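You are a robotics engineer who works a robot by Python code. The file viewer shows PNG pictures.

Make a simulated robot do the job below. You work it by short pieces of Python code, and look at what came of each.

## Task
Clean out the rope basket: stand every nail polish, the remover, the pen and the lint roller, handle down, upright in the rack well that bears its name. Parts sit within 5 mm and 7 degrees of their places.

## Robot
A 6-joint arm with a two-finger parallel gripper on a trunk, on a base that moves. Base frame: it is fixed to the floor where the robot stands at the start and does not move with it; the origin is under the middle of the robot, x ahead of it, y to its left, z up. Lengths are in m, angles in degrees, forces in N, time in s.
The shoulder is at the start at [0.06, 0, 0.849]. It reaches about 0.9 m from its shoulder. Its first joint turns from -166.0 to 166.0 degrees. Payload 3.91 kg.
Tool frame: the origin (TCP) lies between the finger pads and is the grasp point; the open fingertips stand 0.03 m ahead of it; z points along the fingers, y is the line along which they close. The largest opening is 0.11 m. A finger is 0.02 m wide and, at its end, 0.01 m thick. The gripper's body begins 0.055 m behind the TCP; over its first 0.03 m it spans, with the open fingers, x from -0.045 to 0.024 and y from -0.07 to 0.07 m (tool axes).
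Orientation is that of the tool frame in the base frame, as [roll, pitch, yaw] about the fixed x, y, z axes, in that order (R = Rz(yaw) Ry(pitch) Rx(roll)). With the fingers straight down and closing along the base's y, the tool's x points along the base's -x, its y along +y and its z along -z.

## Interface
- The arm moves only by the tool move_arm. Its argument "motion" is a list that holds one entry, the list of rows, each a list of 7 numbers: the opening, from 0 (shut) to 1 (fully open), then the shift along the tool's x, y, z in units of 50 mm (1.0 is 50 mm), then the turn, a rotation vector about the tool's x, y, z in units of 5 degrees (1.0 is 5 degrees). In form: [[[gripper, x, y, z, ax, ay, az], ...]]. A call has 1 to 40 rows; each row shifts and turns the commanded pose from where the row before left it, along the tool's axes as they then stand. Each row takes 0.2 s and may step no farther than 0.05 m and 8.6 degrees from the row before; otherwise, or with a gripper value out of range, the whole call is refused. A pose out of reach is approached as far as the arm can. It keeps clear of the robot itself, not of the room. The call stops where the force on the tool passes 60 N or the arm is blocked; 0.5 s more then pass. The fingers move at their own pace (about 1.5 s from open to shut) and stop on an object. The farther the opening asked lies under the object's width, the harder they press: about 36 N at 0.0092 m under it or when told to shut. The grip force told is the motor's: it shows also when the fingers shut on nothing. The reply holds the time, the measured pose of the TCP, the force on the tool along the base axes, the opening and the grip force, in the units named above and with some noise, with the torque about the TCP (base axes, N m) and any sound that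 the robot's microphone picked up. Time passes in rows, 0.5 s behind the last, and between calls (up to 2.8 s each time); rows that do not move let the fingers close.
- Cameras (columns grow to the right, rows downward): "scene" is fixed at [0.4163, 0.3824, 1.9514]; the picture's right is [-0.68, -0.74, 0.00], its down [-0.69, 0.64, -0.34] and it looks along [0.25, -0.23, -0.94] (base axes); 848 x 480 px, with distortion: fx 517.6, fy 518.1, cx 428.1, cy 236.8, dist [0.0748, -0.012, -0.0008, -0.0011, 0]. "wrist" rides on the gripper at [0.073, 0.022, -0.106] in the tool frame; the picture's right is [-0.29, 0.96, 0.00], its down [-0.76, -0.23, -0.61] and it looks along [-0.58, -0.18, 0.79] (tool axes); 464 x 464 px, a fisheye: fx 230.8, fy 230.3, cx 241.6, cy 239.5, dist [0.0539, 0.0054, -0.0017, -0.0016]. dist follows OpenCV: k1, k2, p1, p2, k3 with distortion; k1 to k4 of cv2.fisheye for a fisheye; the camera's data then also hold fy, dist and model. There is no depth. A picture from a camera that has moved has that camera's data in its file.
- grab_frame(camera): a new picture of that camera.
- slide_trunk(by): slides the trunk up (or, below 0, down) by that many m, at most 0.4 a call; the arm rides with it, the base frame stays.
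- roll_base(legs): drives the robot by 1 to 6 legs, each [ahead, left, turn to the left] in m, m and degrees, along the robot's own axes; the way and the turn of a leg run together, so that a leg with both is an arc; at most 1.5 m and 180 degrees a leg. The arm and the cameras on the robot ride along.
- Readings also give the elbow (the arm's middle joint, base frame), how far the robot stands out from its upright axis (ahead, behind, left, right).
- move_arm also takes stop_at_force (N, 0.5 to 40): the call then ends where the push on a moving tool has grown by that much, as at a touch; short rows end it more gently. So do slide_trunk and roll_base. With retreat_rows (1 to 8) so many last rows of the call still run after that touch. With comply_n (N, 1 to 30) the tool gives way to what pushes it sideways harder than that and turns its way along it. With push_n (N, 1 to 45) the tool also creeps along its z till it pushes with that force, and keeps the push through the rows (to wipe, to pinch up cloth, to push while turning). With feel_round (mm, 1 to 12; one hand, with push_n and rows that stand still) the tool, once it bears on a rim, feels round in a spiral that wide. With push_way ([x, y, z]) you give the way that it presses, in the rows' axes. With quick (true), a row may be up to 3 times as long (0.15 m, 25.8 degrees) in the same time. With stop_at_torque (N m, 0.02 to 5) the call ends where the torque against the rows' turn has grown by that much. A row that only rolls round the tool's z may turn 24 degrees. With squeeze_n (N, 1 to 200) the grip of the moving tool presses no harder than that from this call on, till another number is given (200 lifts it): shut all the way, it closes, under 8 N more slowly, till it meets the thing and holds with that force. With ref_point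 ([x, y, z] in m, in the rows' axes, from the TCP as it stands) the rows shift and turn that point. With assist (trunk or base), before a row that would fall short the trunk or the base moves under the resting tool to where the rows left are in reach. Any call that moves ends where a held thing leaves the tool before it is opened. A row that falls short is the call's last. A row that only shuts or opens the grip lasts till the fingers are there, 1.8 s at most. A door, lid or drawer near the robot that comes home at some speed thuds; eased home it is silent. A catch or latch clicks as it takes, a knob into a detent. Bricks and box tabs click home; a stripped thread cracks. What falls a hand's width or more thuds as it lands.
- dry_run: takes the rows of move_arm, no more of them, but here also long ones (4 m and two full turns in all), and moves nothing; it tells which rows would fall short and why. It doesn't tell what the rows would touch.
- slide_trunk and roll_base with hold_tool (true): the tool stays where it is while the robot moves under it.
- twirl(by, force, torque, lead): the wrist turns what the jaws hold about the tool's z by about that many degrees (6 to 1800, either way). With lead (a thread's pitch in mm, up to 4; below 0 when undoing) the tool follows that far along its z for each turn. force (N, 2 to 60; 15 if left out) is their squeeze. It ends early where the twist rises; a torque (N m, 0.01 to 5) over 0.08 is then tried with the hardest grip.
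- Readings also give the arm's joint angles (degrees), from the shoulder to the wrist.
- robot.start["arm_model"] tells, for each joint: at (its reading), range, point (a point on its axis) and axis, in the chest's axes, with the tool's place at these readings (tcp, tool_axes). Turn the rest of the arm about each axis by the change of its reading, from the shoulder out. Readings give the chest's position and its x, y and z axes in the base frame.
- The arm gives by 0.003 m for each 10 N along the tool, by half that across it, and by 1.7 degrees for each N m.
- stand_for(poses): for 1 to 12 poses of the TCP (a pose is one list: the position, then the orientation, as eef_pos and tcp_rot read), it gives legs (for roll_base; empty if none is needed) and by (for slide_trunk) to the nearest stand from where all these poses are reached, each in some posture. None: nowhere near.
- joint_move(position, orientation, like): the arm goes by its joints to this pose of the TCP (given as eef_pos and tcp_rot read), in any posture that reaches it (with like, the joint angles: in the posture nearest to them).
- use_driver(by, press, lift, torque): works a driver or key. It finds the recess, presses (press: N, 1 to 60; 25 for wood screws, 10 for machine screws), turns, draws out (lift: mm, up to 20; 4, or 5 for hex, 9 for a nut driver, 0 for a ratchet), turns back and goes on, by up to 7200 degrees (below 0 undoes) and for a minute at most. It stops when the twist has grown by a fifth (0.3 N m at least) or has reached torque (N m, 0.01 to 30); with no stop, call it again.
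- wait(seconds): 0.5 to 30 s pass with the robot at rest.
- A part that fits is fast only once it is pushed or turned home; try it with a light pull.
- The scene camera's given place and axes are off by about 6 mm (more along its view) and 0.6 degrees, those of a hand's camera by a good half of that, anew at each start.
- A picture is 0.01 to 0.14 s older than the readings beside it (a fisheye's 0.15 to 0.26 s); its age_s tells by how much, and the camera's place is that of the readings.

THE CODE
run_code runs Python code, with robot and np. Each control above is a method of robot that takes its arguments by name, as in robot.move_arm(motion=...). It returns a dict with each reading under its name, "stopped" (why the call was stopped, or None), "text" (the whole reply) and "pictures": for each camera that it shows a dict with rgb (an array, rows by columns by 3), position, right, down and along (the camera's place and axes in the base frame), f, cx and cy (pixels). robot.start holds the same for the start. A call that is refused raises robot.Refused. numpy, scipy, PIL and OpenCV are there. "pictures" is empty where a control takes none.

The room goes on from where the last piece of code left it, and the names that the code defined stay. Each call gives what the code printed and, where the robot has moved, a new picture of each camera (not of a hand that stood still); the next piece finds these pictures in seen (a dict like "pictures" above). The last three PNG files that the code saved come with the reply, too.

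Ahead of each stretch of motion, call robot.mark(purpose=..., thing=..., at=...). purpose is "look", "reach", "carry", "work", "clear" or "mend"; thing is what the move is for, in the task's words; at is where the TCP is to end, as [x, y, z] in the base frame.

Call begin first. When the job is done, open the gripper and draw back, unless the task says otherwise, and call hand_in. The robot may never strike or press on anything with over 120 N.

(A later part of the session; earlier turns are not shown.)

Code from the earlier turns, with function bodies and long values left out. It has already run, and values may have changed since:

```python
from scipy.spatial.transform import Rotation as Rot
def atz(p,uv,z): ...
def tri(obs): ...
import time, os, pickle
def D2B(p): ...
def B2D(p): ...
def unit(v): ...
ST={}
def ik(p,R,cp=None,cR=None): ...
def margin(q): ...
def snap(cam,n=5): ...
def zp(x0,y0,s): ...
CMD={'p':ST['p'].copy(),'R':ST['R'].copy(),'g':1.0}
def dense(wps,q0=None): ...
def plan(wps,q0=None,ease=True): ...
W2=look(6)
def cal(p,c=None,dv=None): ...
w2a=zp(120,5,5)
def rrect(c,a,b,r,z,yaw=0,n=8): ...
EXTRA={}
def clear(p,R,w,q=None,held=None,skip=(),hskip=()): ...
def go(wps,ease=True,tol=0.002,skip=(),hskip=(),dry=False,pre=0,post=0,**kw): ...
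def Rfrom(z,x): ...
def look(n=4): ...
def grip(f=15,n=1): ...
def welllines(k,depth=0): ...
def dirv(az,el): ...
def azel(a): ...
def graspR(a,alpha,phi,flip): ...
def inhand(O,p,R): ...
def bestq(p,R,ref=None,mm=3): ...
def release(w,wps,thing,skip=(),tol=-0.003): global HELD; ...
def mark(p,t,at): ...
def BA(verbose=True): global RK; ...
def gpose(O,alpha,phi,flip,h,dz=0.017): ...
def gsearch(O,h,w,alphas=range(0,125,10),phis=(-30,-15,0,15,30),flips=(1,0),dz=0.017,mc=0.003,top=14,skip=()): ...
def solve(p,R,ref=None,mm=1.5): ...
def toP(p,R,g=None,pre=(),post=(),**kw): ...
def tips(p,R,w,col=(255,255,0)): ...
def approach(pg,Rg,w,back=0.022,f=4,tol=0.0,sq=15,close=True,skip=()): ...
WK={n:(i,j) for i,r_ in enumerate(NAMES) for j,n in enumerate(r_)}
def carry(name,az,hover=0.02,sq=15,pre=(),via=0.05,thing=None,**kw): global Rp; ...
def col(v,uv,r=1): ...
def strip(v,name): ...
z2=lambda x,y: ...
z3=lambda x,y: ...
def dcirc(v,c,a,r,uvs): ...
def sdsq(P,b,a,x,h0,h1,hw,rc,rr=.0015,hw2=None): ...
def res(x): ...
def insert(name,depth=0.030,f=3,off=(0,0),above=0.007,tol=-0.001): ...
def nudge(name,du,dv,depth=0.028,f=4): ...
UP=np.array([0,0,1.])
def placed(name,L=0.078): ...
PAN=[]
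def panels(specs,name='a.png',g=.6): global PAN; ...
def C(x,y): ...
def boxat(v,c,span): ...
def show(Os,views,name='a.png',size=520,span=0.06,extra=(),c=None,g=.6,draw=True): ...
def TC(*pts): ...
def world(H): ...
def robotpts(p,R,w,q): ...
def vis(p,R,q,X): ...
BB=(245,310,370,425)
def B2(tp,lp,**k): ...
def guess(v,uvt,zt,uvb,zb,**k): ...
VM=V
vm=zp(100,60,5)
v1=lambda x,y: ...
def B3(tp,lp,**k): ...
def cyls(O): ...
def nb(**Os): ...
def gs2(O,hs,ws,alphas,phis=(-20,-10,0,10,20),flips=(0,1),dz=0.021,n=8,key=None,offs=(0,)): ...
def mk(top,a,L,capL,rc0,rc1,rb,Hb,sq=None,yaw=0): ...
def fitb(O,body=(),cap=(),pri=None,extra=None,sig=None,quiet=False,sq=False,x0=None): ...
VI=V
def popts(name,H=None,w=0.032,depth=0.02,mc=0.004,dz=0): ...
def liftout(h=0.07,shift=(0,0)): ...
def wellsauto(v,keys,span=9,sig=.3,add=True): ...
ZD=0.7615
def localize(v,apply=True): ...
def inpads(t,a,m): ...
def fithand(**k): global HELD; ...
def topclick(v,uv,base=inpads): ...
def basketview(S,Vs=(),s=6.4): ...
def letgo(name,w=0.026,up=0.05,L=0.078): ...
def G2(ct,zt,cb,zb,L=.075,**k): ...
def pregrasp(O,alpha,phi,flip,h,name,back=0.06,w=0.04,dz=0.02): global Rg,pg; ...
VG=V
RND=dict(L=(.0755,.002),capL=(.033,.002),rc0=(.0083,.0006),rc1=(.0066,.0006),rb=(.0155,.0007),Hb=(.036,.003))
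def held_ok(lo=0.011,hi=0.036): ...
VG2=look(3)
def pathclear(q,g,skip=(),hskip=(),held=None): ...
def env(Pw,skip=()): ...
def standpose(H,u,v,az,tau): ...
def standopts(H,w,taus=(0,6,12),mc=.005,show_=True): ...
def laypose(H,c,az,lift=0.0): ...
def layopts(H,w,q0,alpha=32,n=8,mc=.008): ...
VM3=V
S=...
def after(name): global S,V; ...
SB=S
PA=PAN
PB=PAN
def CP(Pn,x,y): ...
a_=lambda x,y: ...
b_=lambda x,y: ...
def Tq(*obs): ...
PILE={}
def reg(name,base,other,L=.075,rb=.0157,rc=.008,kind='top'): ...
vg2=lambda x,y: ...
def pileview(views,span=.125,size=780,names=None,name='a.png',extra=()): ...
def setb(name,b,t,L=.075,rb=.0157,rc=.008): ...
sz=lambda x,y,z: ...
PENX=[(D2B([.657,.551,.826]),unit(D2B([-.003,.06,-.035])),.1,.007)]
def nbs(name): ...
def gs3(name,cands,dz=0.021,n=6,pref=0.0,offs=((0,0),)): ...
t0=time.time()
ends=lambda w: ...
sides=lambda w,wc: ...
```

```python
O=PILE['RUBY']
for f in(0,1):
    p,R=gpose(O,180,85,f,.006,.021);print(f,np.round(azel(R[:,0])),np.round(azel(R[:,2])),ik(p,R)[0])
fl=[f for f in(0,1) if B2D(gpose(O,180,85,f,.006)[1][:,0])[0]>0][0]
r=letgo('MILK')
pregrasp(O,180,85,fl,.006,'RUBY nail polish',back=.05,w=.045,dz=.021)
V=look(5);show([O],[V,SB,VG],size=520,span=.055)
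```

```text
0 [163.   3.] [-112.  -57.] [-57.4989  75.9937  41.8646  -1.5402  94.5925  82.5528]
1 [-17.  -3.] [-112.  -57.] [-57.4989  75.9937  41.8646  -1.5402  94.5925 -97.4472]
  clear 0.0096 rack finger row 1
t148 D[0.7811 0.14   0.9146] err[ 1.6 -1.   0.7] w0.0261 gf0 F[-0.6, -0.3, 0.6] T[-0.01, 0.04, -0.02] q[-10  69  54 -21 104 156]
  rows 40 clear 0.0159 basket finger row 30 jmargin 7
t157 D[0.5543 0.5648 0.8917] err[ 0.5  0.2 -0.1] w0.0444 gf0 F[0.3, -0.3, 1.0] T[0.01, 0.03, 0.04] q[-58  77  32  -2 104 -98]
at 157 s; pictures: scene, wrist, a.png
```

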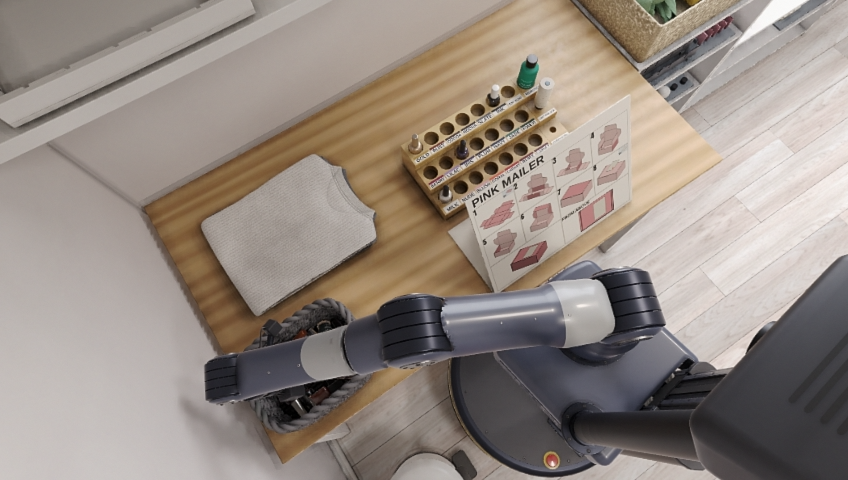

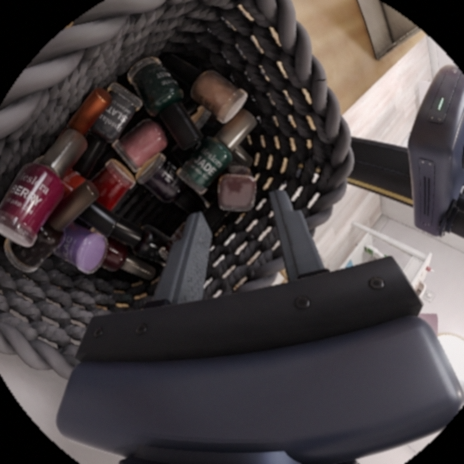

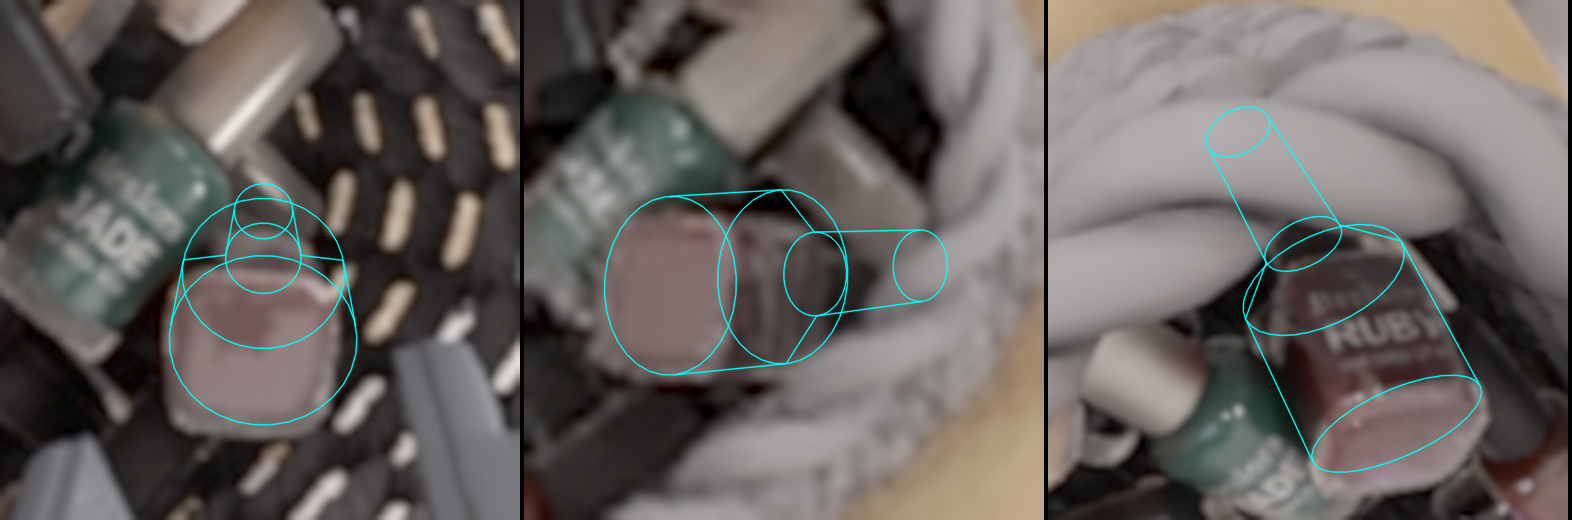

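```python
VR=V
SQ=dict(L=(.076,.002),capL=(.032,.002),rc0=(.0088,.0005),rc1=(.0088,.0005),rb=(.0137,.001),Hb=(.036,.003))
O=fitb(O,body=[(163,385),(165,330),(250,436),(205,432),(300,432),(340,390),(340,310),(210,240),(595,300),(598,350),(680,210),(650,380),(790,215),(790,365),(1420,492),(1478,445),(1318,468),(1292,400),(1265,315),(1440,310),(1345,252)],pri=SQ,sq=True,x0=CMD['R'][:,1],sig=(.012,.2))
print(O['sq']@CMD['R']);PILE['RUBY']=dict(O,prof=[(0,.0165),(.036,.0165)]+O['prof'][2:])
def sqlines(O,hw,Hb):
    x=O['sq'];y=np.cross(O['a'],x);ring=B2D(rrect((0,0),hw,hw,.005,0))
    return [(O['b']+O['a']*h+np.outer(ring[:,0],x)+np.outer(ring[:,1],y),(255,128,0)) for h in(0,Hb)]
vr=lambda x,y:(VR,np.array([x,y]))
JA_=fitb(PILE['JADE'],body=[(8,265),(55,160),(130,340),(190,265),(45,335),(545,215),(600,120),(700,195)],cap=[(165,75),(230,10),(245,150),(320,70),(660,75),(740,10),(760,140),(850,65),(1130,335),(1110,410)],pri=dict(RND,rc0=(.01,.001),rc1=(.0095,.001),capL=(.03,.002)),quiet=True);PILE['JADE']=JA_
yv=O['sq']*np.sign(O['sq']@CMD['R'][:,1]);Rg=Rfrom(O['a'],np.cross(yv,O['a']));nbs('RUBY')
for dep in(.011,.014):
    for off in(0,-.003,-.006): print(dep,off,clear(O['b']+O['a']*(dep-.028)+Rg[:,0]*off,Rg,.037))
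pg=O['b']+O['a']*(.013-.028)-Rg[:,0]*.003
show([O,JA_],[V,SB,VG],size=520,span=.055,c=O['b'],extra=sqlines(O,.0137,.036)+tips(pg,Rg,.037))
```

```text
top [0.5243 0.4969 0.7779] base [0.5428 0.537  0.8419] +- [0.7 0.5 0.9] az/el [-115.  -55.] {'L': np.float64(77.8), 'capL': np.float64(32.0), 'rc0': np.float64(8.8), 'rc1': np.float64(8.8), 'rb': np.float64(14.3), 'Hb': np.float64(37.3)} res [ 3.3 -0.5  0.5 -1.9  0.6  0.1  1.6 -4.  -2.  -2.  -1.1  2.  -3.   2.   3.4 -0.6  1.7  0.9  0.8 -1.8  0. ]
[-0.1842  0.9829 -0.0058]
  top [0.5747 0.4826 0.815 ] base [0.5585 0.5548 0.805 ] +- [0.7 0.6 0.9] az/el [-77.   8.] {'L': np.float64(74.6), 'capL': np.float64(30.9), 'rc0': np.float64(10.2), 'rc1': np.float64(9.7), 'rb': np.float64(14.9), 'Hb': np.float64(31.5)} res 
0.011 0 (-0.0025699781651672736, 'n_JADE', 'finger')
0.011 -0.003 (-0.0015402616719943996, 'n_JADE', 'finger')
0.011 -0.006 (-0.0002918161599175387, 'n_JADE', 'finger')
0.014 0 (-0.0046074438215533515, 'n_JADE', 'finger')
0.014 -0.003 (-0.003332008588698283, 'n_JADE', 'finger')
0.014 -0.006 (-0.0018504867158563492, 'n_JADE', 'finger')
at 157 s; pictures: a.png
```

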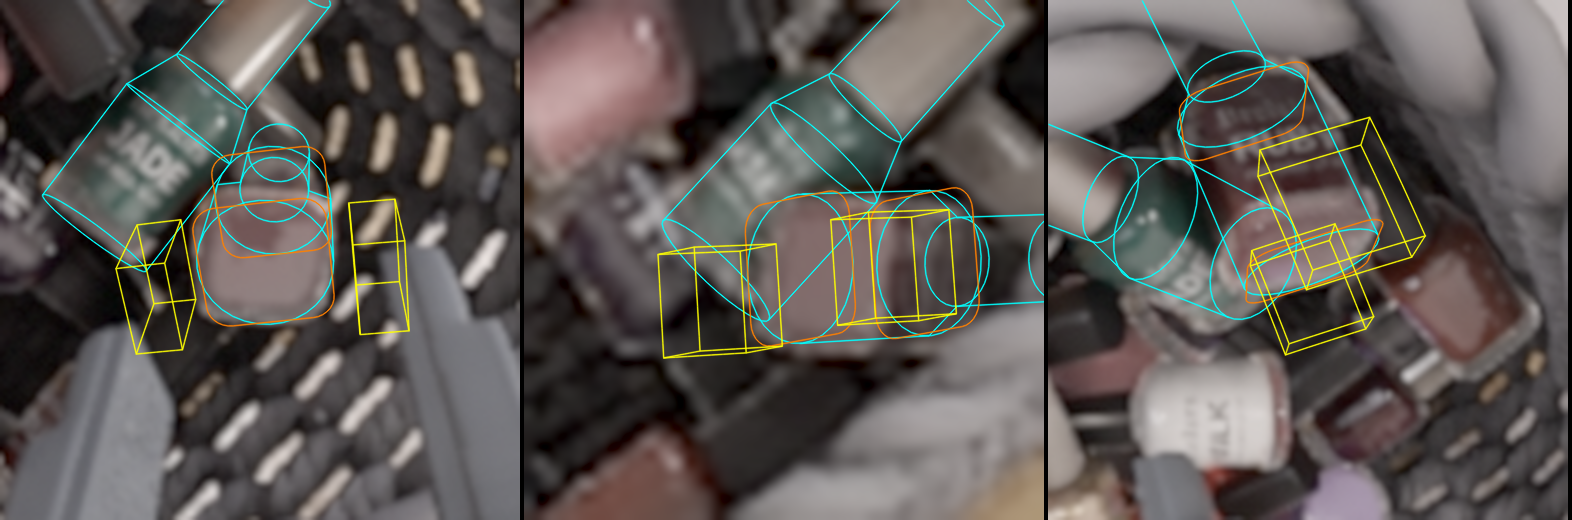

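```python
a=dirv(-117,-64);b=D2B([.5418,.536,.841]);O=mk(b+a*.076,a,.076,.032,.0088,.0088,.0145,.036);PILE['RUBY']=O
yv=Rg[:,1];yv=unit(yv+0.08*Rg[:,0]);Rg=Rfrom(a,np.cross(yv,a));print(np.round(azel(Rg[:,1])))
pg=b+a*(.014-.028)-Rg[:,0]*.003;print(clear(pg,Rg,.037));EXTRA.clear()
r=approach(pg,Rg,.038,back=.018,f=4,sq=20)
V=look(4);show([O],[V],size=520,span=.055,c=O['b'])
```

```text
[-113.   26.]
(-0.0016074312182410783, 'n_JADE', 'finger')
  rows 8 clear 0.0054 basket finger row 8 jmargin 13
t159 D[0.5421 0.5427 0.8542] err[ 0.3 -0.   0.5] w0.0385 gf0 F[-0.6, 0.0, 1.0] T[0.03, 0.01, -0.01] q[-57  72  48   1  86 -92]
  left to go 0.0002
t160 D[0.5418 0.5422 0.8539] err[-0.2 -0.5  0. ] w0.0318 gf17 F[-0.4, 0.8, 0.0] T[0.06, 0.04, 0.0] q[-57  72  49   1  86 -92] mean force: [-0.31, 0.27, 0.12]
at 160 s; pictures: scene, wrist, a.png
```

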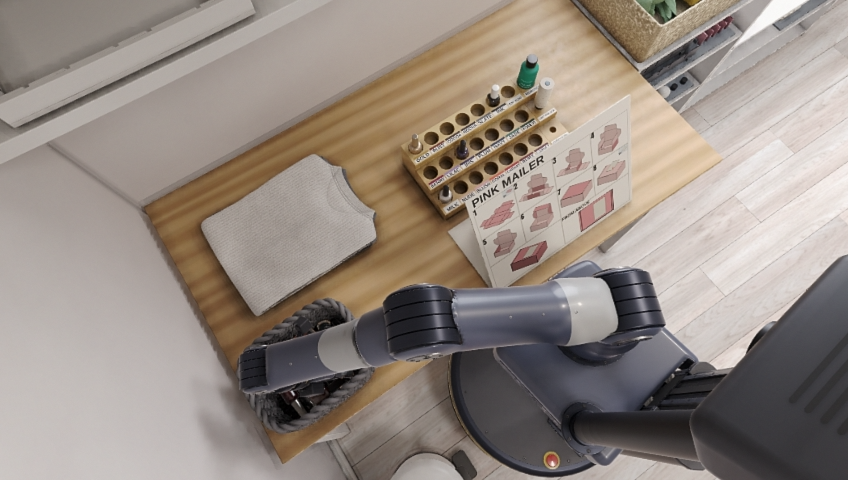

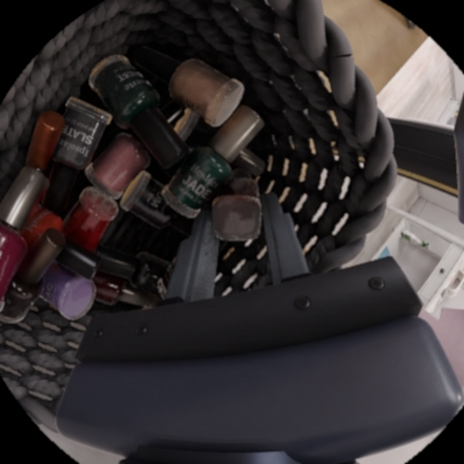

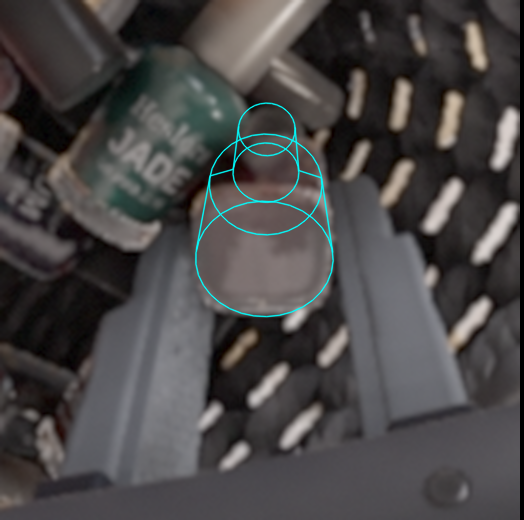

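```python
HELD=inhand(O,CMD['p'],CMD['R']);HELD['b'][1]=0;HELD['a'][1]=0;HELD['a']=unit(HELD['a']);print(HELD['b'],HELD['a'])
def layplan(H,c,az,side_=1,tmax=48):
    """side_=1: camera ends on the base side. returns final pose, the fold angle and the lying bottle"""
    a=dirv(az,0);at=H['a'];al=np.degrees(np.arctan2(-at[0]*side_,-at[2]))%360   # alpha, measured for that side
    fold=max(0,al-90-tmax);t=al-90-fold
    R=graspR(a,90+t,0,1 if side_==1 else 0)
    rb=H['prof'][0][1];L=H['prof'][-1][0];b=D2B([c[0],c[1],ZD+rb])-a*(L-.019)
    hg=(np.array([0,0,.02])-H['b'])@at;lat=np.array([0,0,.02])-H['b']-at*hg   # grip point along and beside the axis
    ax=np.cross(a,UP);F=Rot.from_rotvec(ax*np.radians(fold)).as_matrix()
    gp=b+a*hg+F@(R@lat)
    return gp-R[:,2]*.02,R,fold,dict(H,b=b,a=a),gp
def foldpath(H,c,az,side_=1,tmax=48):
    p,R,fold,O,gp=layplan(H,c,az,side_,tmax)
    if fold==0: return [p],R,O
    L=H['prof'][-1][0];tip=O['b']+O['a']*L-UP*H['prof'][-1][1];ax=np.cross(O['a'],UP);ps=[]
    for f in np.linspace(fold,0,6):
        Fm=Rot.from_rotvec(-ax*np.radians(f)).as_matrix();drop=min(tip[2]-ZD,(L-.036)*np.sin(np.radians(f)))
        ps.append(tip-UP*drop+Fm@(gp-tip)-R[:,2]*.02)
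    return ps,R,O
def layopts(H,w,q0,alpha=32,n=6,mc=.008,side_=1,tmax=48):
    out=[]
    for c in[(u,v) for u in(.52,.55,.58,.62,.66,.70) for v in(.24,.28,.31,.34,.37)]:
        for az in range(-180,180,15):
            p,R,fold,O,_=layplan(H,c,az,side_,tmax)
            if not .49<B2D(O['b'])[0]: continue
            s=[q for q in ik(p,R) if margin(q)>5 and q[4]>8]
            if not s: continue
            q=s[0];p2,R2=gpose(O,alpha,0,1,H['prof'][-1][0]-.019,.018);p2=p2+UP*.001
            s=[x for x in ik(p2,R2) if margin(x)>5 and x[4]>8]
            if not s: continue
            q2=s[0];sk=('desk',)
            cl=clear(p2,R2,.03,q2,None,sk)
            if cl[0]<mc: continue
            cl=min(cl,clear(p,R,w,q,None,sk),clear(p+UP*.05,R,w,None,None,sk),clear(p2-R2[:,2]*.03+UP*.01,R2,.04,q2,None,sk))
            if cl[0]<mc: continue
            cost=np.abs(q-q0).max()+np.abs(q2-q).max()-min(cl[0],.03)*1000
            out.append((cost,c,az,cl,np.round(q),np.round(q2)))
    out.sort(key=lambda o:o[0]);seen_=set()
    for o in out:
        if o[2] in seen_: continue
        seen_.add(o[2]);print('  %.0f'%o[0],o[1],o[2],'%.3f %s %s'%o[3],o[4],o[5])
        if len(seen_)>=n: break
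    return out
o=layopts(HELD,.04,ST['q']);c,az=o[0][1:3];ps,R,O_=foldpath(HELD,c,az);print([np.round(B2D(p),3) for p in ps],clear(ps[-1],R,.032),clear(ps[0],R,.032,None,HELD))
```

```text
[0.0029 0.     0.0141] [0. 0. 1.]
  186 (0.52, 0.37) 165 0.034 sweater cam [ -23.   71.   79.   35.   71. -158.] [-80.  72. 101. -73.  60.  -8.]
  187 (0.52, 0.37) 150 0.024 basket body [ -18.   69.   89.   44.   63. -159.] [-77.  73.  92. -57.  65. -15.]
  207 (0.52, 0.37) -180 0.022 sweater cam [ -28.   74.   71.   27.   79. -160.] [-81.  72. 109. -92.  58.   1.]
  371 (0.55, 0.34) -30 0.031 card arm [-76.  67.  98. -55.  56. 163.] [-16.  74.  86.  47.  71.  17.]
  373 (0.55, 0.37) -15 0.034 basket body [-80.  66. 102. -68.  51. 166.] [-24.  76.  75.  39.  79.  21.]
[array([0.559, 0.36 , 0.83 ]), array([0.566, 0.358, 0.823]), array([0.572, 0.356, 0.815]), array([0.578, 0.355, 0.806]), array([0.581, 0.354, 0.797]), array([0.584, 0.353, 0.792])] (0.005322076508471334, 'desk', 'finger') (0.0009754789829811723, 'desk', 'held')
at 160 s; pictures: none, as the robot has not moved
```

```python
def laydown(name,c,az,side_=1,tmax=48,lift=0.09,shift=(0,0),sq=20,pre=None):
    global LAY
    ps,R,O=foldpath(HELD,c,az,side_,tmax);LAY=O;mark('carry',name,ps[-1])
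    r=toP(ps[0]+UP*.05,R,pre=liftout(lift,shift) if pre is None else pre,post=[dict(p=ps[0]+UP*.018,v=.02)],squeeze_n=sq)
    if r['stopped'] or not held_ok(.008,.04): print('NOT LAID');return r
    if len(ps)>1: r=go([dict(p=p,v=.005) for p in ps],hskip=('desk',),tol=0.001,squeeze_n=4,stop_at_force=7)
    else: r=go([dict(p=ps[0]-UP*.004,v=.005)],hskip=('desk',),tol=-.002,stop_at_force=2.5)
    print('  above plan by %.4f'%(CMD['p'][2]-ps[-1][2]));return r
r=laydown('RUBY nail polish',(.525,.365),162,shift=(.012,.012))
V=look(4);S=snap('scene',4);show([LAY],[V,S],size=520,span=.07)
```

```text
rows 19 clear 0.0156 basket held row 5 jmargin 16
t164 D[0.5638 0.3538 0.8476] err[ 0.7  1.1 -0.9] w0.0318 gf17 F[-0.4, 0.3, -0.3] T[-0.02, 0.0, 0.0] q[ -24   61   88   37   71 -156]
  rows 15 clear 0.0053 desk finger row 15 jmargin 14
t167 D[0.577  0.3487 0.8155] err[ 12.9  -6.2 -32.7] w0.0219 gf0 F[-0.5, 1.0, 1.1] T[0.08, 0.03, -0.02] q[ -22   67   84   36   70 -157] STOP: stopped in row 11: the held thing left the tool; the commanded pose is now the measured one
  above plan by 0.0232
at 167 s; pictures: scene, wrist, a.png
```

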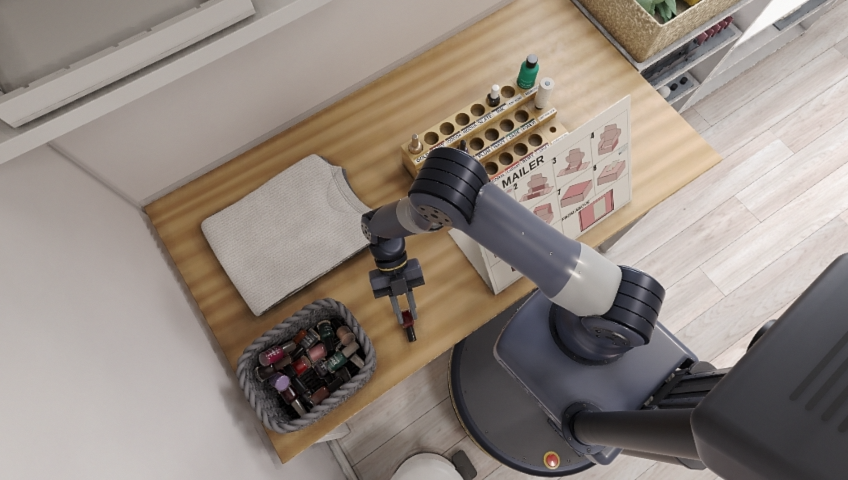

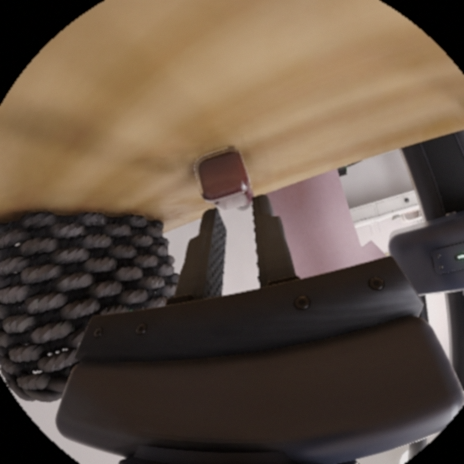

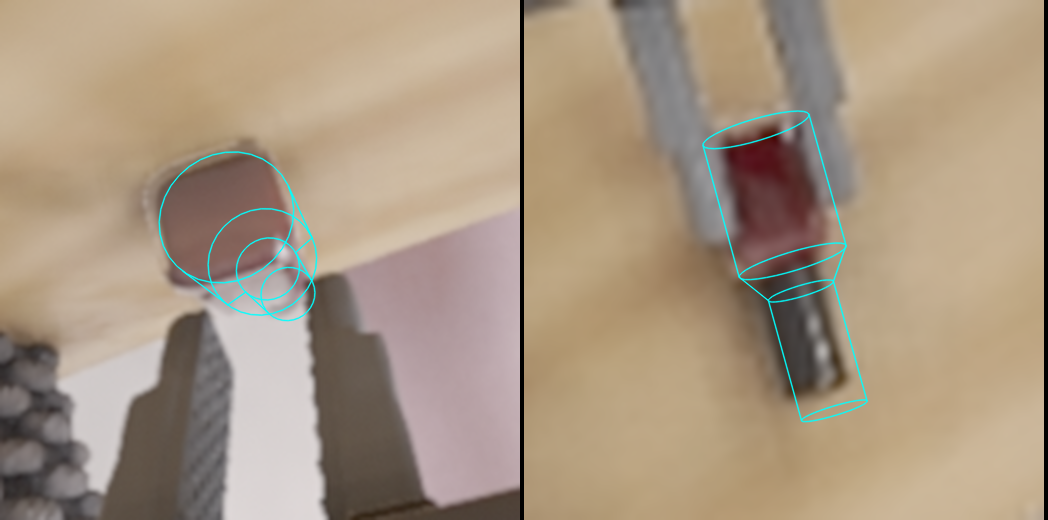

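```python
HELD=None
def lying(ct,cb,rb,L=None,capL=.032,rc0=.0088,rc1=.0088):
    (v,ut),(_,ub)=C(*ct),C(*cb);t=atz(cal(v),ut,ZD+rb);b=atz(cal(v),ub,ZD+rb);L=L or np.linalg.norm(t-b);a=unit(t-b);print('  lying',B2D(t),np.round(azel(a)),'L %.4f'%np.linalg.norm(t-b))
    return mk((t+b)/2+a*L/2,a,L,capL,rc0,rc1,rb,L-capL-.007)
def regpose(O,alpha=32,dz=.018):
    p,R=gpose(O,alpha,0,1,O['prof'][-1][0]-.018,dz);low=min((p+R@[x,0,.028])[2] for x in(-.01,.01));return p+UP*max(0,ZD+.003-low),R
def toregrasp(O,name,alpha=32,w=None,up=0.03):
    global pg,Rg,HELD
    HELD=None;pg,Rg=regpose(O,alpha);mark('reach',name,pg);EXTRA['lying']=cyls(O)
    pre=[dict(p=CMD['p']+UP*up-CMD['R'][:,2]*.01,v=.02,g=max(CMD['g'],.36))]
    try:
        q0=dense(pre)[0][-1];pp=pg-Rg[:,2]*.03+UP*.018;q1=solve(pp,Rg,q0)
        wl=[dict(p=(CMD['p']+pp)/2+UP*(up+.005),R=Rot.from_matrix([CMD['R'],Rg]).mean().as_matrix(),b=4,wv=8.2),dict(p=pp,R=Rg,wv=8.2)]
        qq,_=plan(pre+wl)
        if min(margin(x) for x in qq)<3 or np.abs(np.diff(qq,axis=0)).max()>14 or qq[:,4].min()<10: raise ValueError('use joints')
        if w is not None: return release(w,pre+wl,name)
        r=go(pre+wl)
    except ValueError as e:
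        print(e);r=toP(pp,Rg,pre=pre)
    finally: EXTRA.clear()
    return r
LAY=lying((819,392),(752,125),.0143)
CMD['g']=ST['w']/.11
r=toregrasp(LAY,'RUBY nail polish')
V=look(5);S=snap('scene',4);show([LAY],[V,S],size=620,span=.055)
```

```text
lying [0.513  0.3714 0.7758] [161.   0.] L 0.0719
  rows 22 clear 0.0071 lying finger row 1 jmargin 15
t172 D[0.4911 0.3807 0.8214] err[-0.3  1.8 -0.3] w0.0391 gf0 F[0.1, 0.7, -0.1] T[0.03, 0.02, 0.01] q[-81  66 101 -64  63 -13]
at 172 s; pictures: scene, wrist, a.png
```

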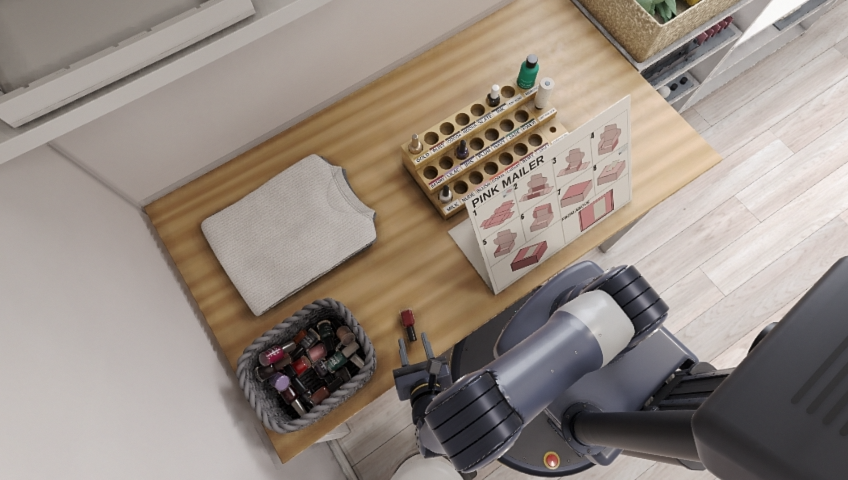

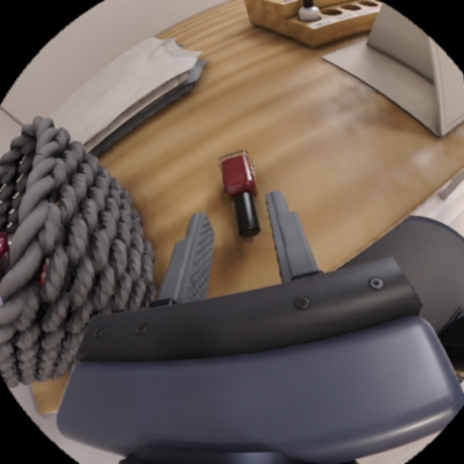

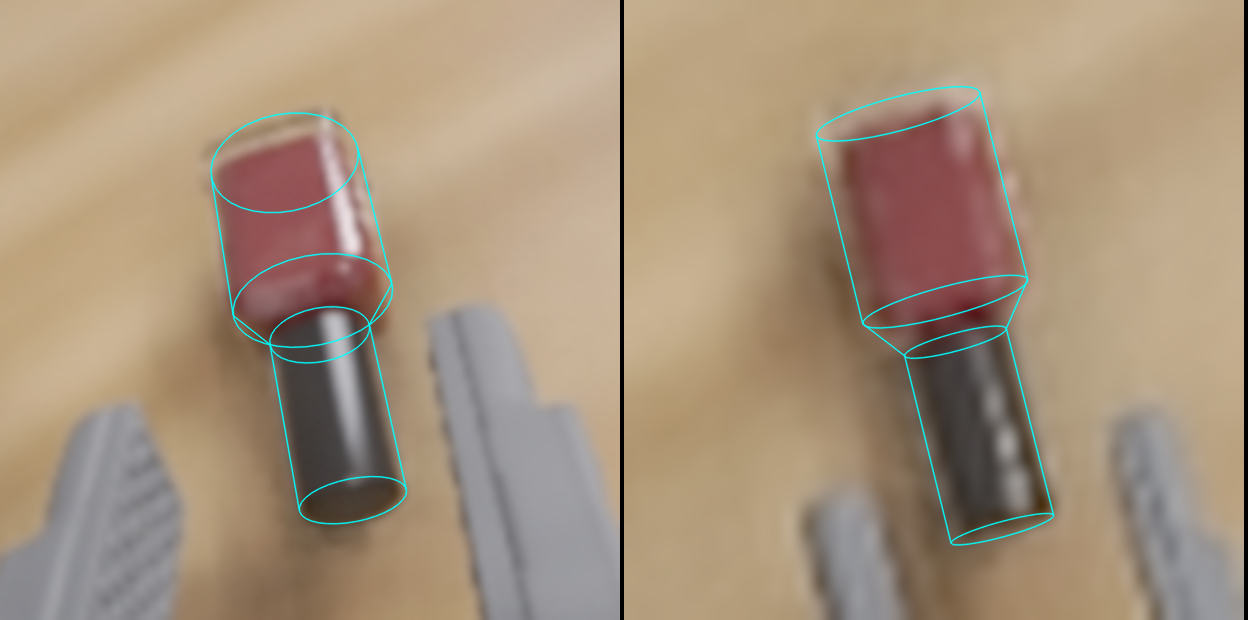

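```python
def regrip(O,alpha=32,w=.032,sq=20):
    global HELD,pg,Rg
    pg,Rg=regpose(O,alpha)
    r=go([dict(p=pg-Rg[:,2]*.012+UP*.004,R=Rg,g=w/.11,v=.014),dict(p=pg,v=.007)],tol=0.0005,stop_at_force=4)
    r=grip(sq);HELD=inhand(O,CMD['p'],CMD['R']);HELD['b'][1]=0;HELD['a'][1]=0;HELD['a']=unit(HELD['a']);return r
r=regrip(LAY);print(HELD['b'],HELD['a']);o=popts('RUBY',w=.026,mc=0)
```

```text
rows 7 clear 0.0038 desk finger row 7 jmargin 47
t174 D[0.5152 0.3709 0.7873] err[-0.3  0.4 -0.5] w0.0313 gf0 F[-0.5, 0.2, -0.2] T[-0.02, 0.0, 0.01] q[-78  72  99 -70  61 -10]
t176 D[0.5154 0.371  0.7872] err[ 0.   0.4 -0.4] w0.0172 gf18 F[0.4, -0.1, 1.0] T[-0.05, 0.0, -0.03] q[-78  72  99 -70  61 -10] mean force: [0.09, -0.01, 0.09]
[0.0266 0.     0.0651] [-0.5267  0.     -0.8501]
RUBY -150:7(rack-finger)/v26 -140:6(rack-finger)/v21 -130:5(rack-finger)/v16 -120:4(rack-finger)/v10 -90:3(rack-finger)/v-2 -80:3(rack-finger)/v-5 -70:3(rack-finger)/v-15 80:3(rack-finger)/v55 90:3(rack-finger)/v62 100:2(rack-finger)/v67 110:3(rack-finger)/v70
at 176 s; pictures: scene, wrist
```

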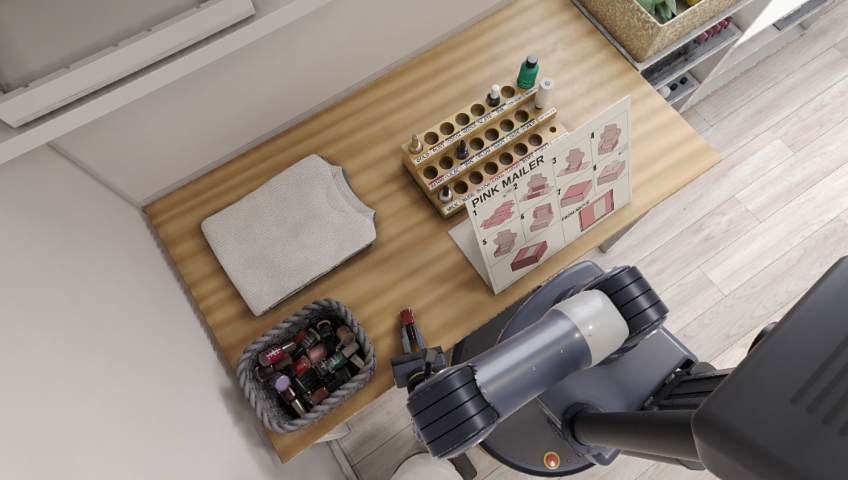

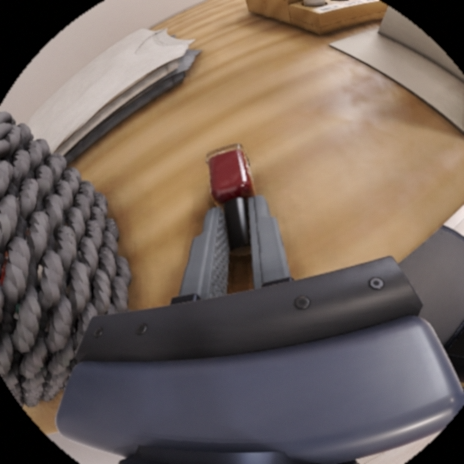

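```python
def hover(name,az,h=0.012,pre=None,sq=20,draw=True):
    global V,S
    r=carry(name,az,h,sq=sq,pre=liftout(0.06) if pre is None else pre)
    V=look(5);S=snap('scene',6);localize(V);show([world(HELD)],[V,S],extra=welllines(WK[name]),size=620,span=.055,draw=draw);return r
r=hover('RUBY',-130)
```

```text
transit short by -0.0058890667011185505
  rows 41 clear 0.0104 basket body row 7 jmargin 35
t185 D[ 0.7626 -0.1053  0.8748] err[ 1.7 -0.2 -1.1] w0.0171 gf17 F[0.2, 0.6, 0.1] T[-0.01, -0.03, -0.04] q[ 18  58  76 -30  66 137]
  localize 4 wells, shift [1.  0.6 0.9] [-0.03 -0.13  0.08] rms 0.09
at 185 s; pictures: scene, wrist, a.png
```

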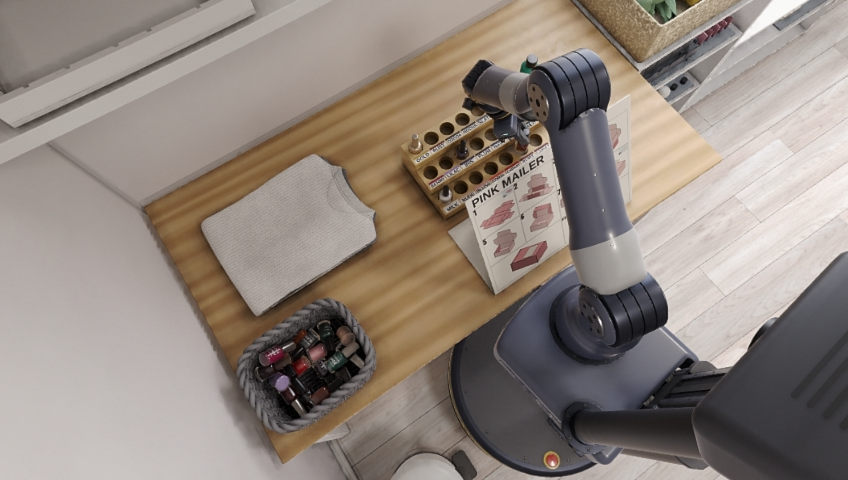

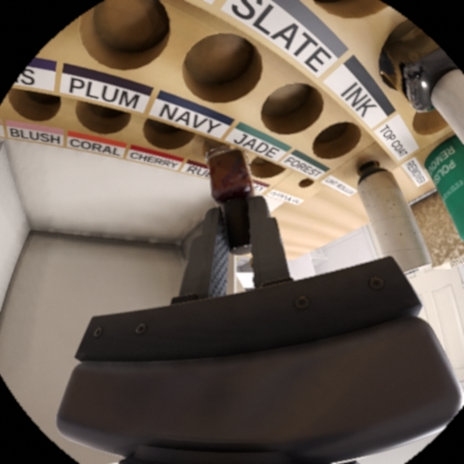

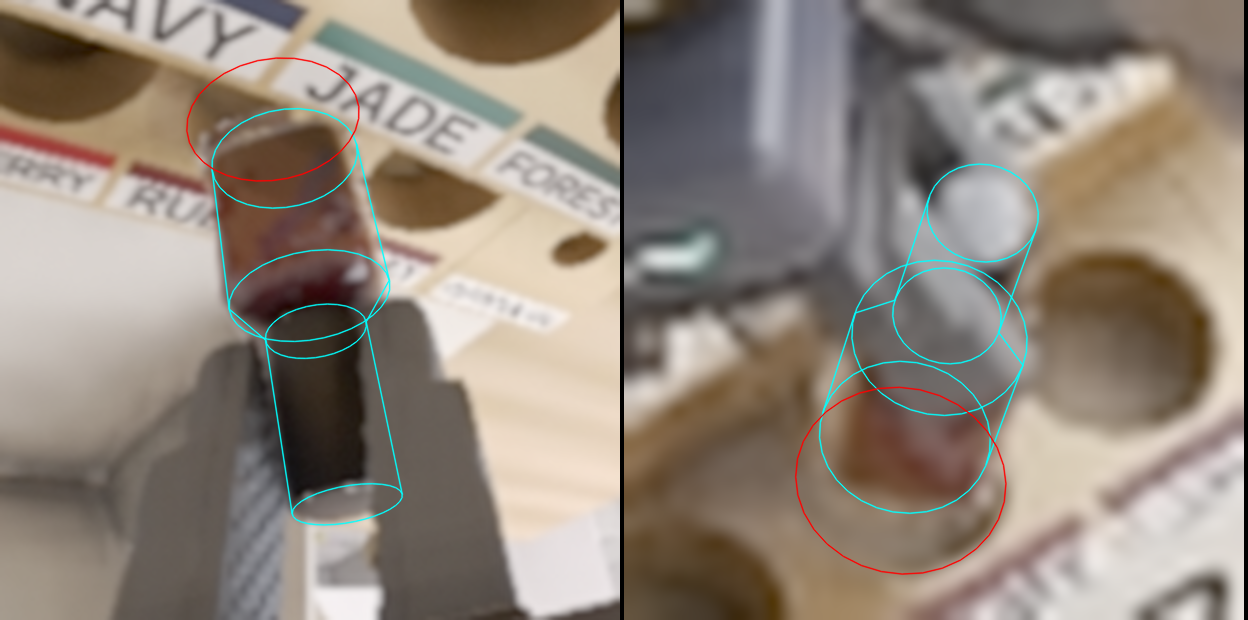

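```python
HELD['b'][1]=-.0006
d=insert('RUBY',tol=-.004);after('RUBY')
```

```text
rows 11 clear 0.0028 rack finger row 11 jmargin 32
t187 D[ 0.7605 -0.1062  0.8459] err[ -2.1  -0.9 -30.4] w0.0171 gf18 F[-0.1, 0.4, -0.7] T[-0.01, 0.0, 0.01] q[ 18  62  76 -31  63 139] STOP: stopped in row 9: the force on the tool changed by as much as was asked; the commanded pose now lies on the row's line, as far along as the tool got
  base rel. well [-0.0006 -0.0003 -0.018 ]
at 187 s; pictures: scene, wrist, a.png
```

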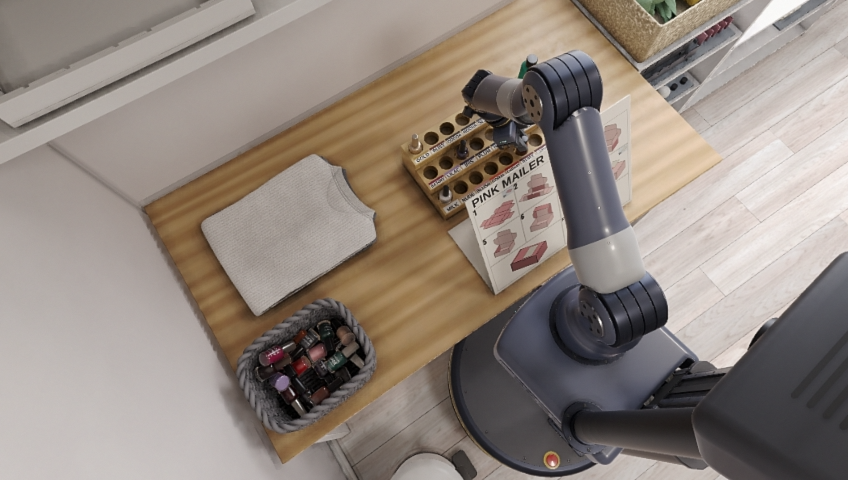

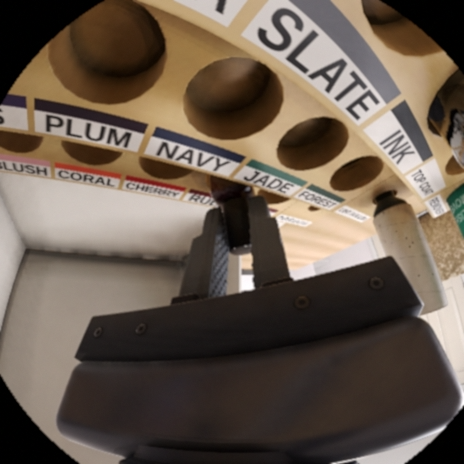

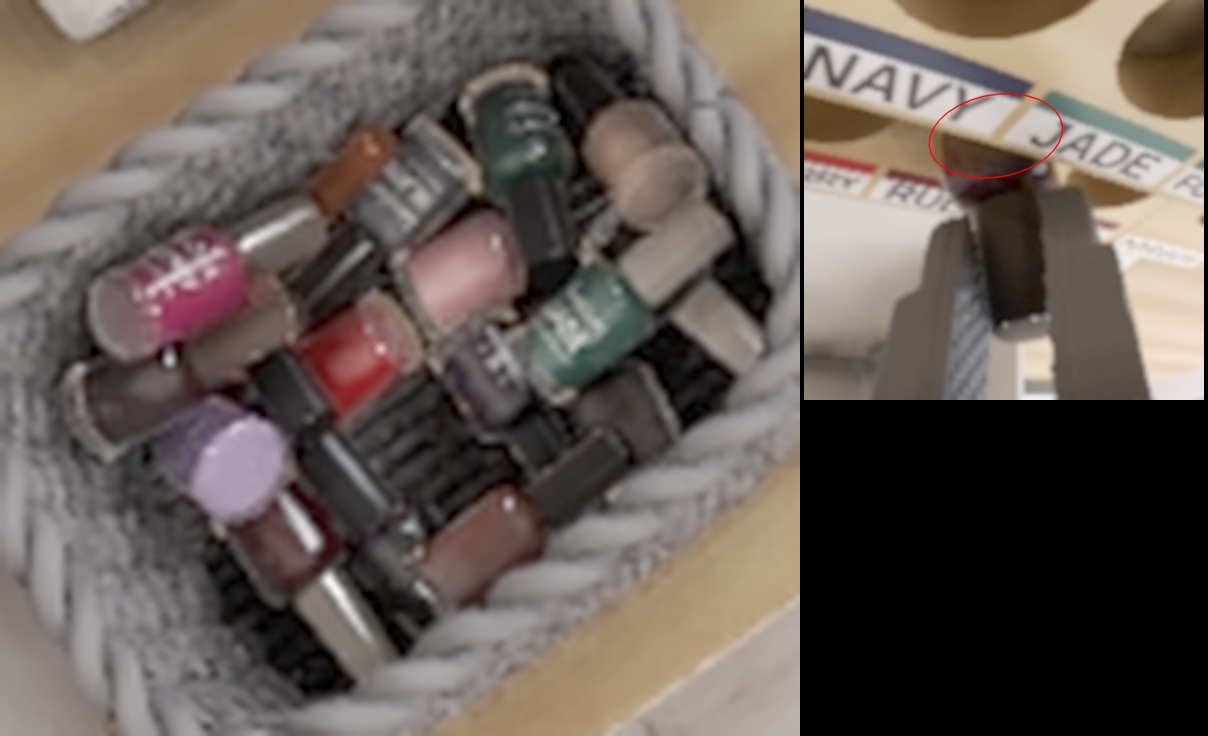

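```python
SB=S;PB=[PAN[0]];del PILE['RUBY']
setb('DARK2',sz(660,392,.783),sz(540,470,.783));setb('TOP',sz(600,215,.783),sz(752,358,.783))
setb('JADE',sz(545,368,.806),sz(715,225,.815),rb=.015,rc=.01)
sides=lambda w,wc:[(h,w,range(60,150,10),range(-30,31,10)) for h in(.014,.022)]+[(h,wc,range(40,135,10),range(-30,31,10)) for h in(.052,.062)]
gs3('JADE',sides(.04,.029),pref=2e-5);gs3('FOREST',sides(.04,.028),n=3);gs3('RUST',sides(.039,.028),n=3)
```

```text
JADE
   h0.052 a120 phi-20 f0 off: -5.4 n_NUDE/finger
   h0.052 a130 phi-10 f0 off: -6.2 n_NUDE/finger
   h0.052 a110 phi-20 f1 off: -6.7 n_NUDE/finger
   h0.052 a110 phi-20 f0 off: -6.7 n_NUDE/finger
   h0.052 a120 phi-10 f1 off: -6.7 n_NUDE/finger
   h0.052 a120 phi-10 f0 off: -6.7 n_NUDE/finger
FOREST
   h0.062 a70 phi0 f1 off: -0.7 n_TOP/finger
   h0.062 a70 phi0 f0 off: -0.7 n_TOP/finger
   h0.062 a80 phi0 f1 off: -0.8 n_TOP/finger
RUST
   h0.022 a90 phi10 f0 off: -11.7 basket/finger
   h0.022 a100 phi10 f0 off: -11.8 basket/finger
   h0.014 a90 phi10 f0 off: -11.8 basket/finger
at 187 s; pictures: none, as the robot has not moved
```

```python
O=PILE['FOREST'];print(np.round(azel(O['a'])));gsearch(O,.06,.028,alphas=range(50,100,5),phis=(-10,0,10),top=4)
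placed('RUBY')
for f in(0,1):
    p,R=gpose(O,68,0,f,.06,.021);popts('FOREST',inhand(O,p,R),w=.026,mc=.002)
r=letgo('RUBY')
pregrasp(O,70,0,1,.06,'FOREST nail polish',back=.06,w=.04,dz=.021)
V=look(5);show([O],[V,SB,VR],size=520,span=.06)
```

```text
[166.  11.]
alpha 55 f1/10:3
alpha 60 f1/0:4 f1/10:11
alpha 65 f1/0:8 f1/10:20
alpha 70 f1/0:6 f1/10:21 f0/10:5
FOREST -90:3(rack-body)/v-49 -80:3(rack-body)/v-39 -70:6(rack-finger)/v-31
FOREST none
  clear 0.0054 rack finger row 1
t189 D[ 0.7697 -0.095   0.9173] err[0.9 1.  0.1] w0.0263 gf0 F[-0.3, 0.3, -0.7] T[0.01, -0.04, 0.0] q[ 17  54  75 -28  71 135]
  rows 40 clear 0.0207 basket finger row 34 jmargin 38
t198 D[0.5881 0.5317 0.8867] err[ 0.5 -1.   0.1] w0.0401 gf0 F[-0.7, 0.2, -0.1] T[-0.01, -0.02, 0.03] q[-56  55  73 -11  50 -95]
at 198 s; pictures: scene, wrist, a.png
```

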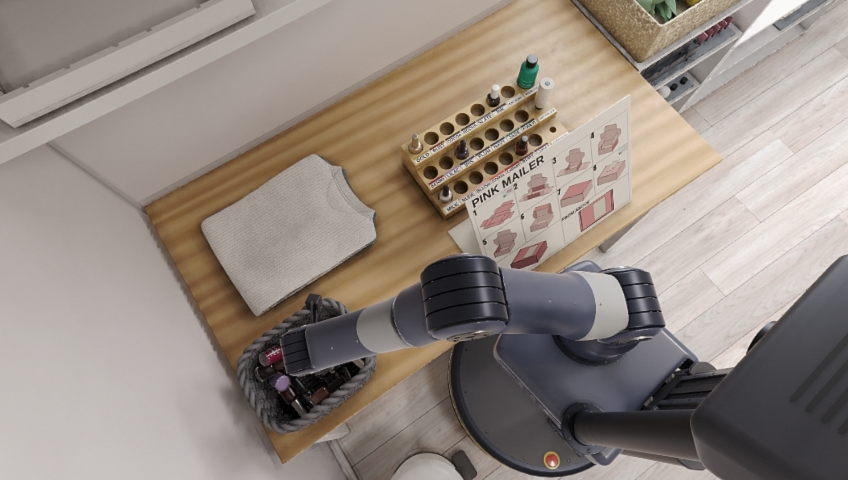

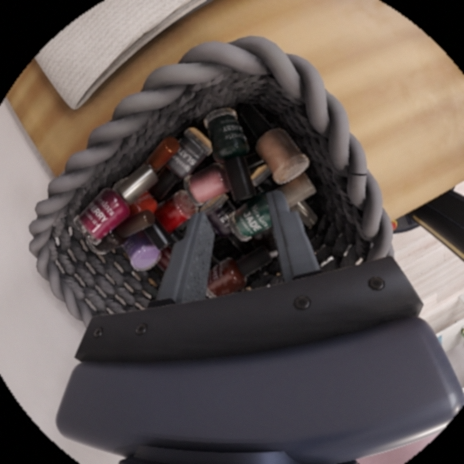

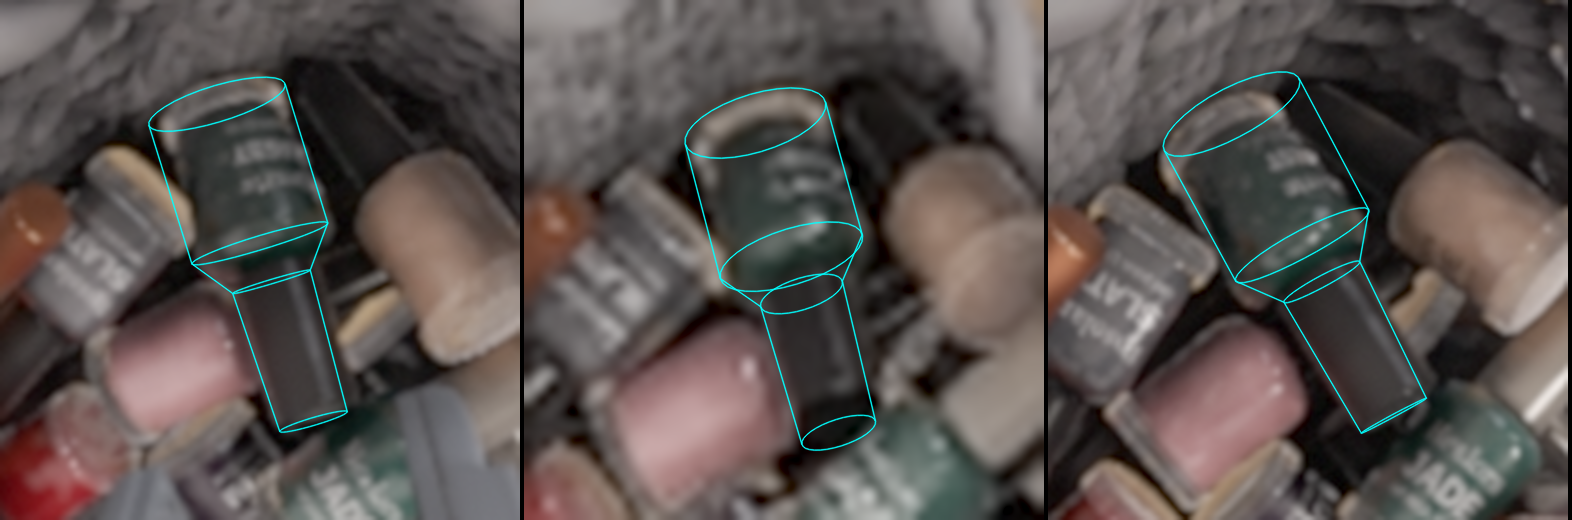

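```python
VF=V
WIDE=dict(L=(.074,.002),capL=(.032,.002),rc0=(.0100,.0007),rc1=(.0093,.0007),rb=(.0148,.0007),Hb=(.033,.003))
O=fitb(O,body=[(155,125),(190,230),(288,95),(328,215),(225,73),(688,150),(718,270),(830,110),(865,230),(755,90),(1163,180),(1235,295),(1310,115),(1365,215),(1235,92)],cap=[(240,300),(270,400),(318,280),(345,390),(315,425),(768,320),(795,420),(850,290),(878,400),(845,440),(1295,320),(1345,405),(1372,275),(1425,370),(1400,420)],pri=WIDE,quiet=True)
PILE['FOREST']=O;gs3('FOREST',[(h,.028,range(55,85,5),range(-10,21,5)) for h in(.054,.058)],n=4,pref=2e-5)
```

```text
top [0.5855 0.5319 0.8131] base [0.6564 0.516  0.7861] +- [0.7 0.4 1.6] az/el [167.  20.] {'L': np.float64(77.6), 'capL': np.float64(31.2), 'rc0': np.float64(9.5), 'rc1': np.float64(8.7), 'rb': np.float64(16.2), 'Hb': np.float64(36.4)} res 
FOREST
   h0.058 a55 phi5 f1 off: -1.7 n_BLUSH/finger
   h0.058 a55 phi5 f0 off: -1.7 n_BLUSH/finger
   h0.058 a70 phi0 f1 off: -1.6 n_BLUSH/finger
   h0.058 a65 phi0 f1 off: -1.7 n_TOP/finger
at 198 s; pictures: none, as the robot has not moved
```

```python
for al in(45,50,55):
    p,R=gpose(O,al,6,1,.06,.021);print(al,clear(p,R,.028,bestq(p,R)));popts('FOREST',inhand(O,p,R),w=.027,mc=.002)
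```

```text
45 (0.0015731254498183994, 'basket', 'body')
FOREST -90:5(rack-finger)/v-14 -80:5(rack-finger)/v-20 -70:6(rack-finger)/v-29 -60:7(rack-finger)/v-37 -50:6(card-arm)/v-39
50 (0.00982738426818125, 'basket', 'body')
FOREST -100:2(INK-body)/v-18 -90:4(IRIS-cam)/v-20 -70:6(rack-finger)/v-38 -60:7(rack-finger)/v-28
55 (0.0163801616705497, 'basket', 'body')
FOREST -70:6(rack-finger)/v-35 -60:7(rack-finger)/v-20
at 198 s; pictures: none, as the robot has not moved
```

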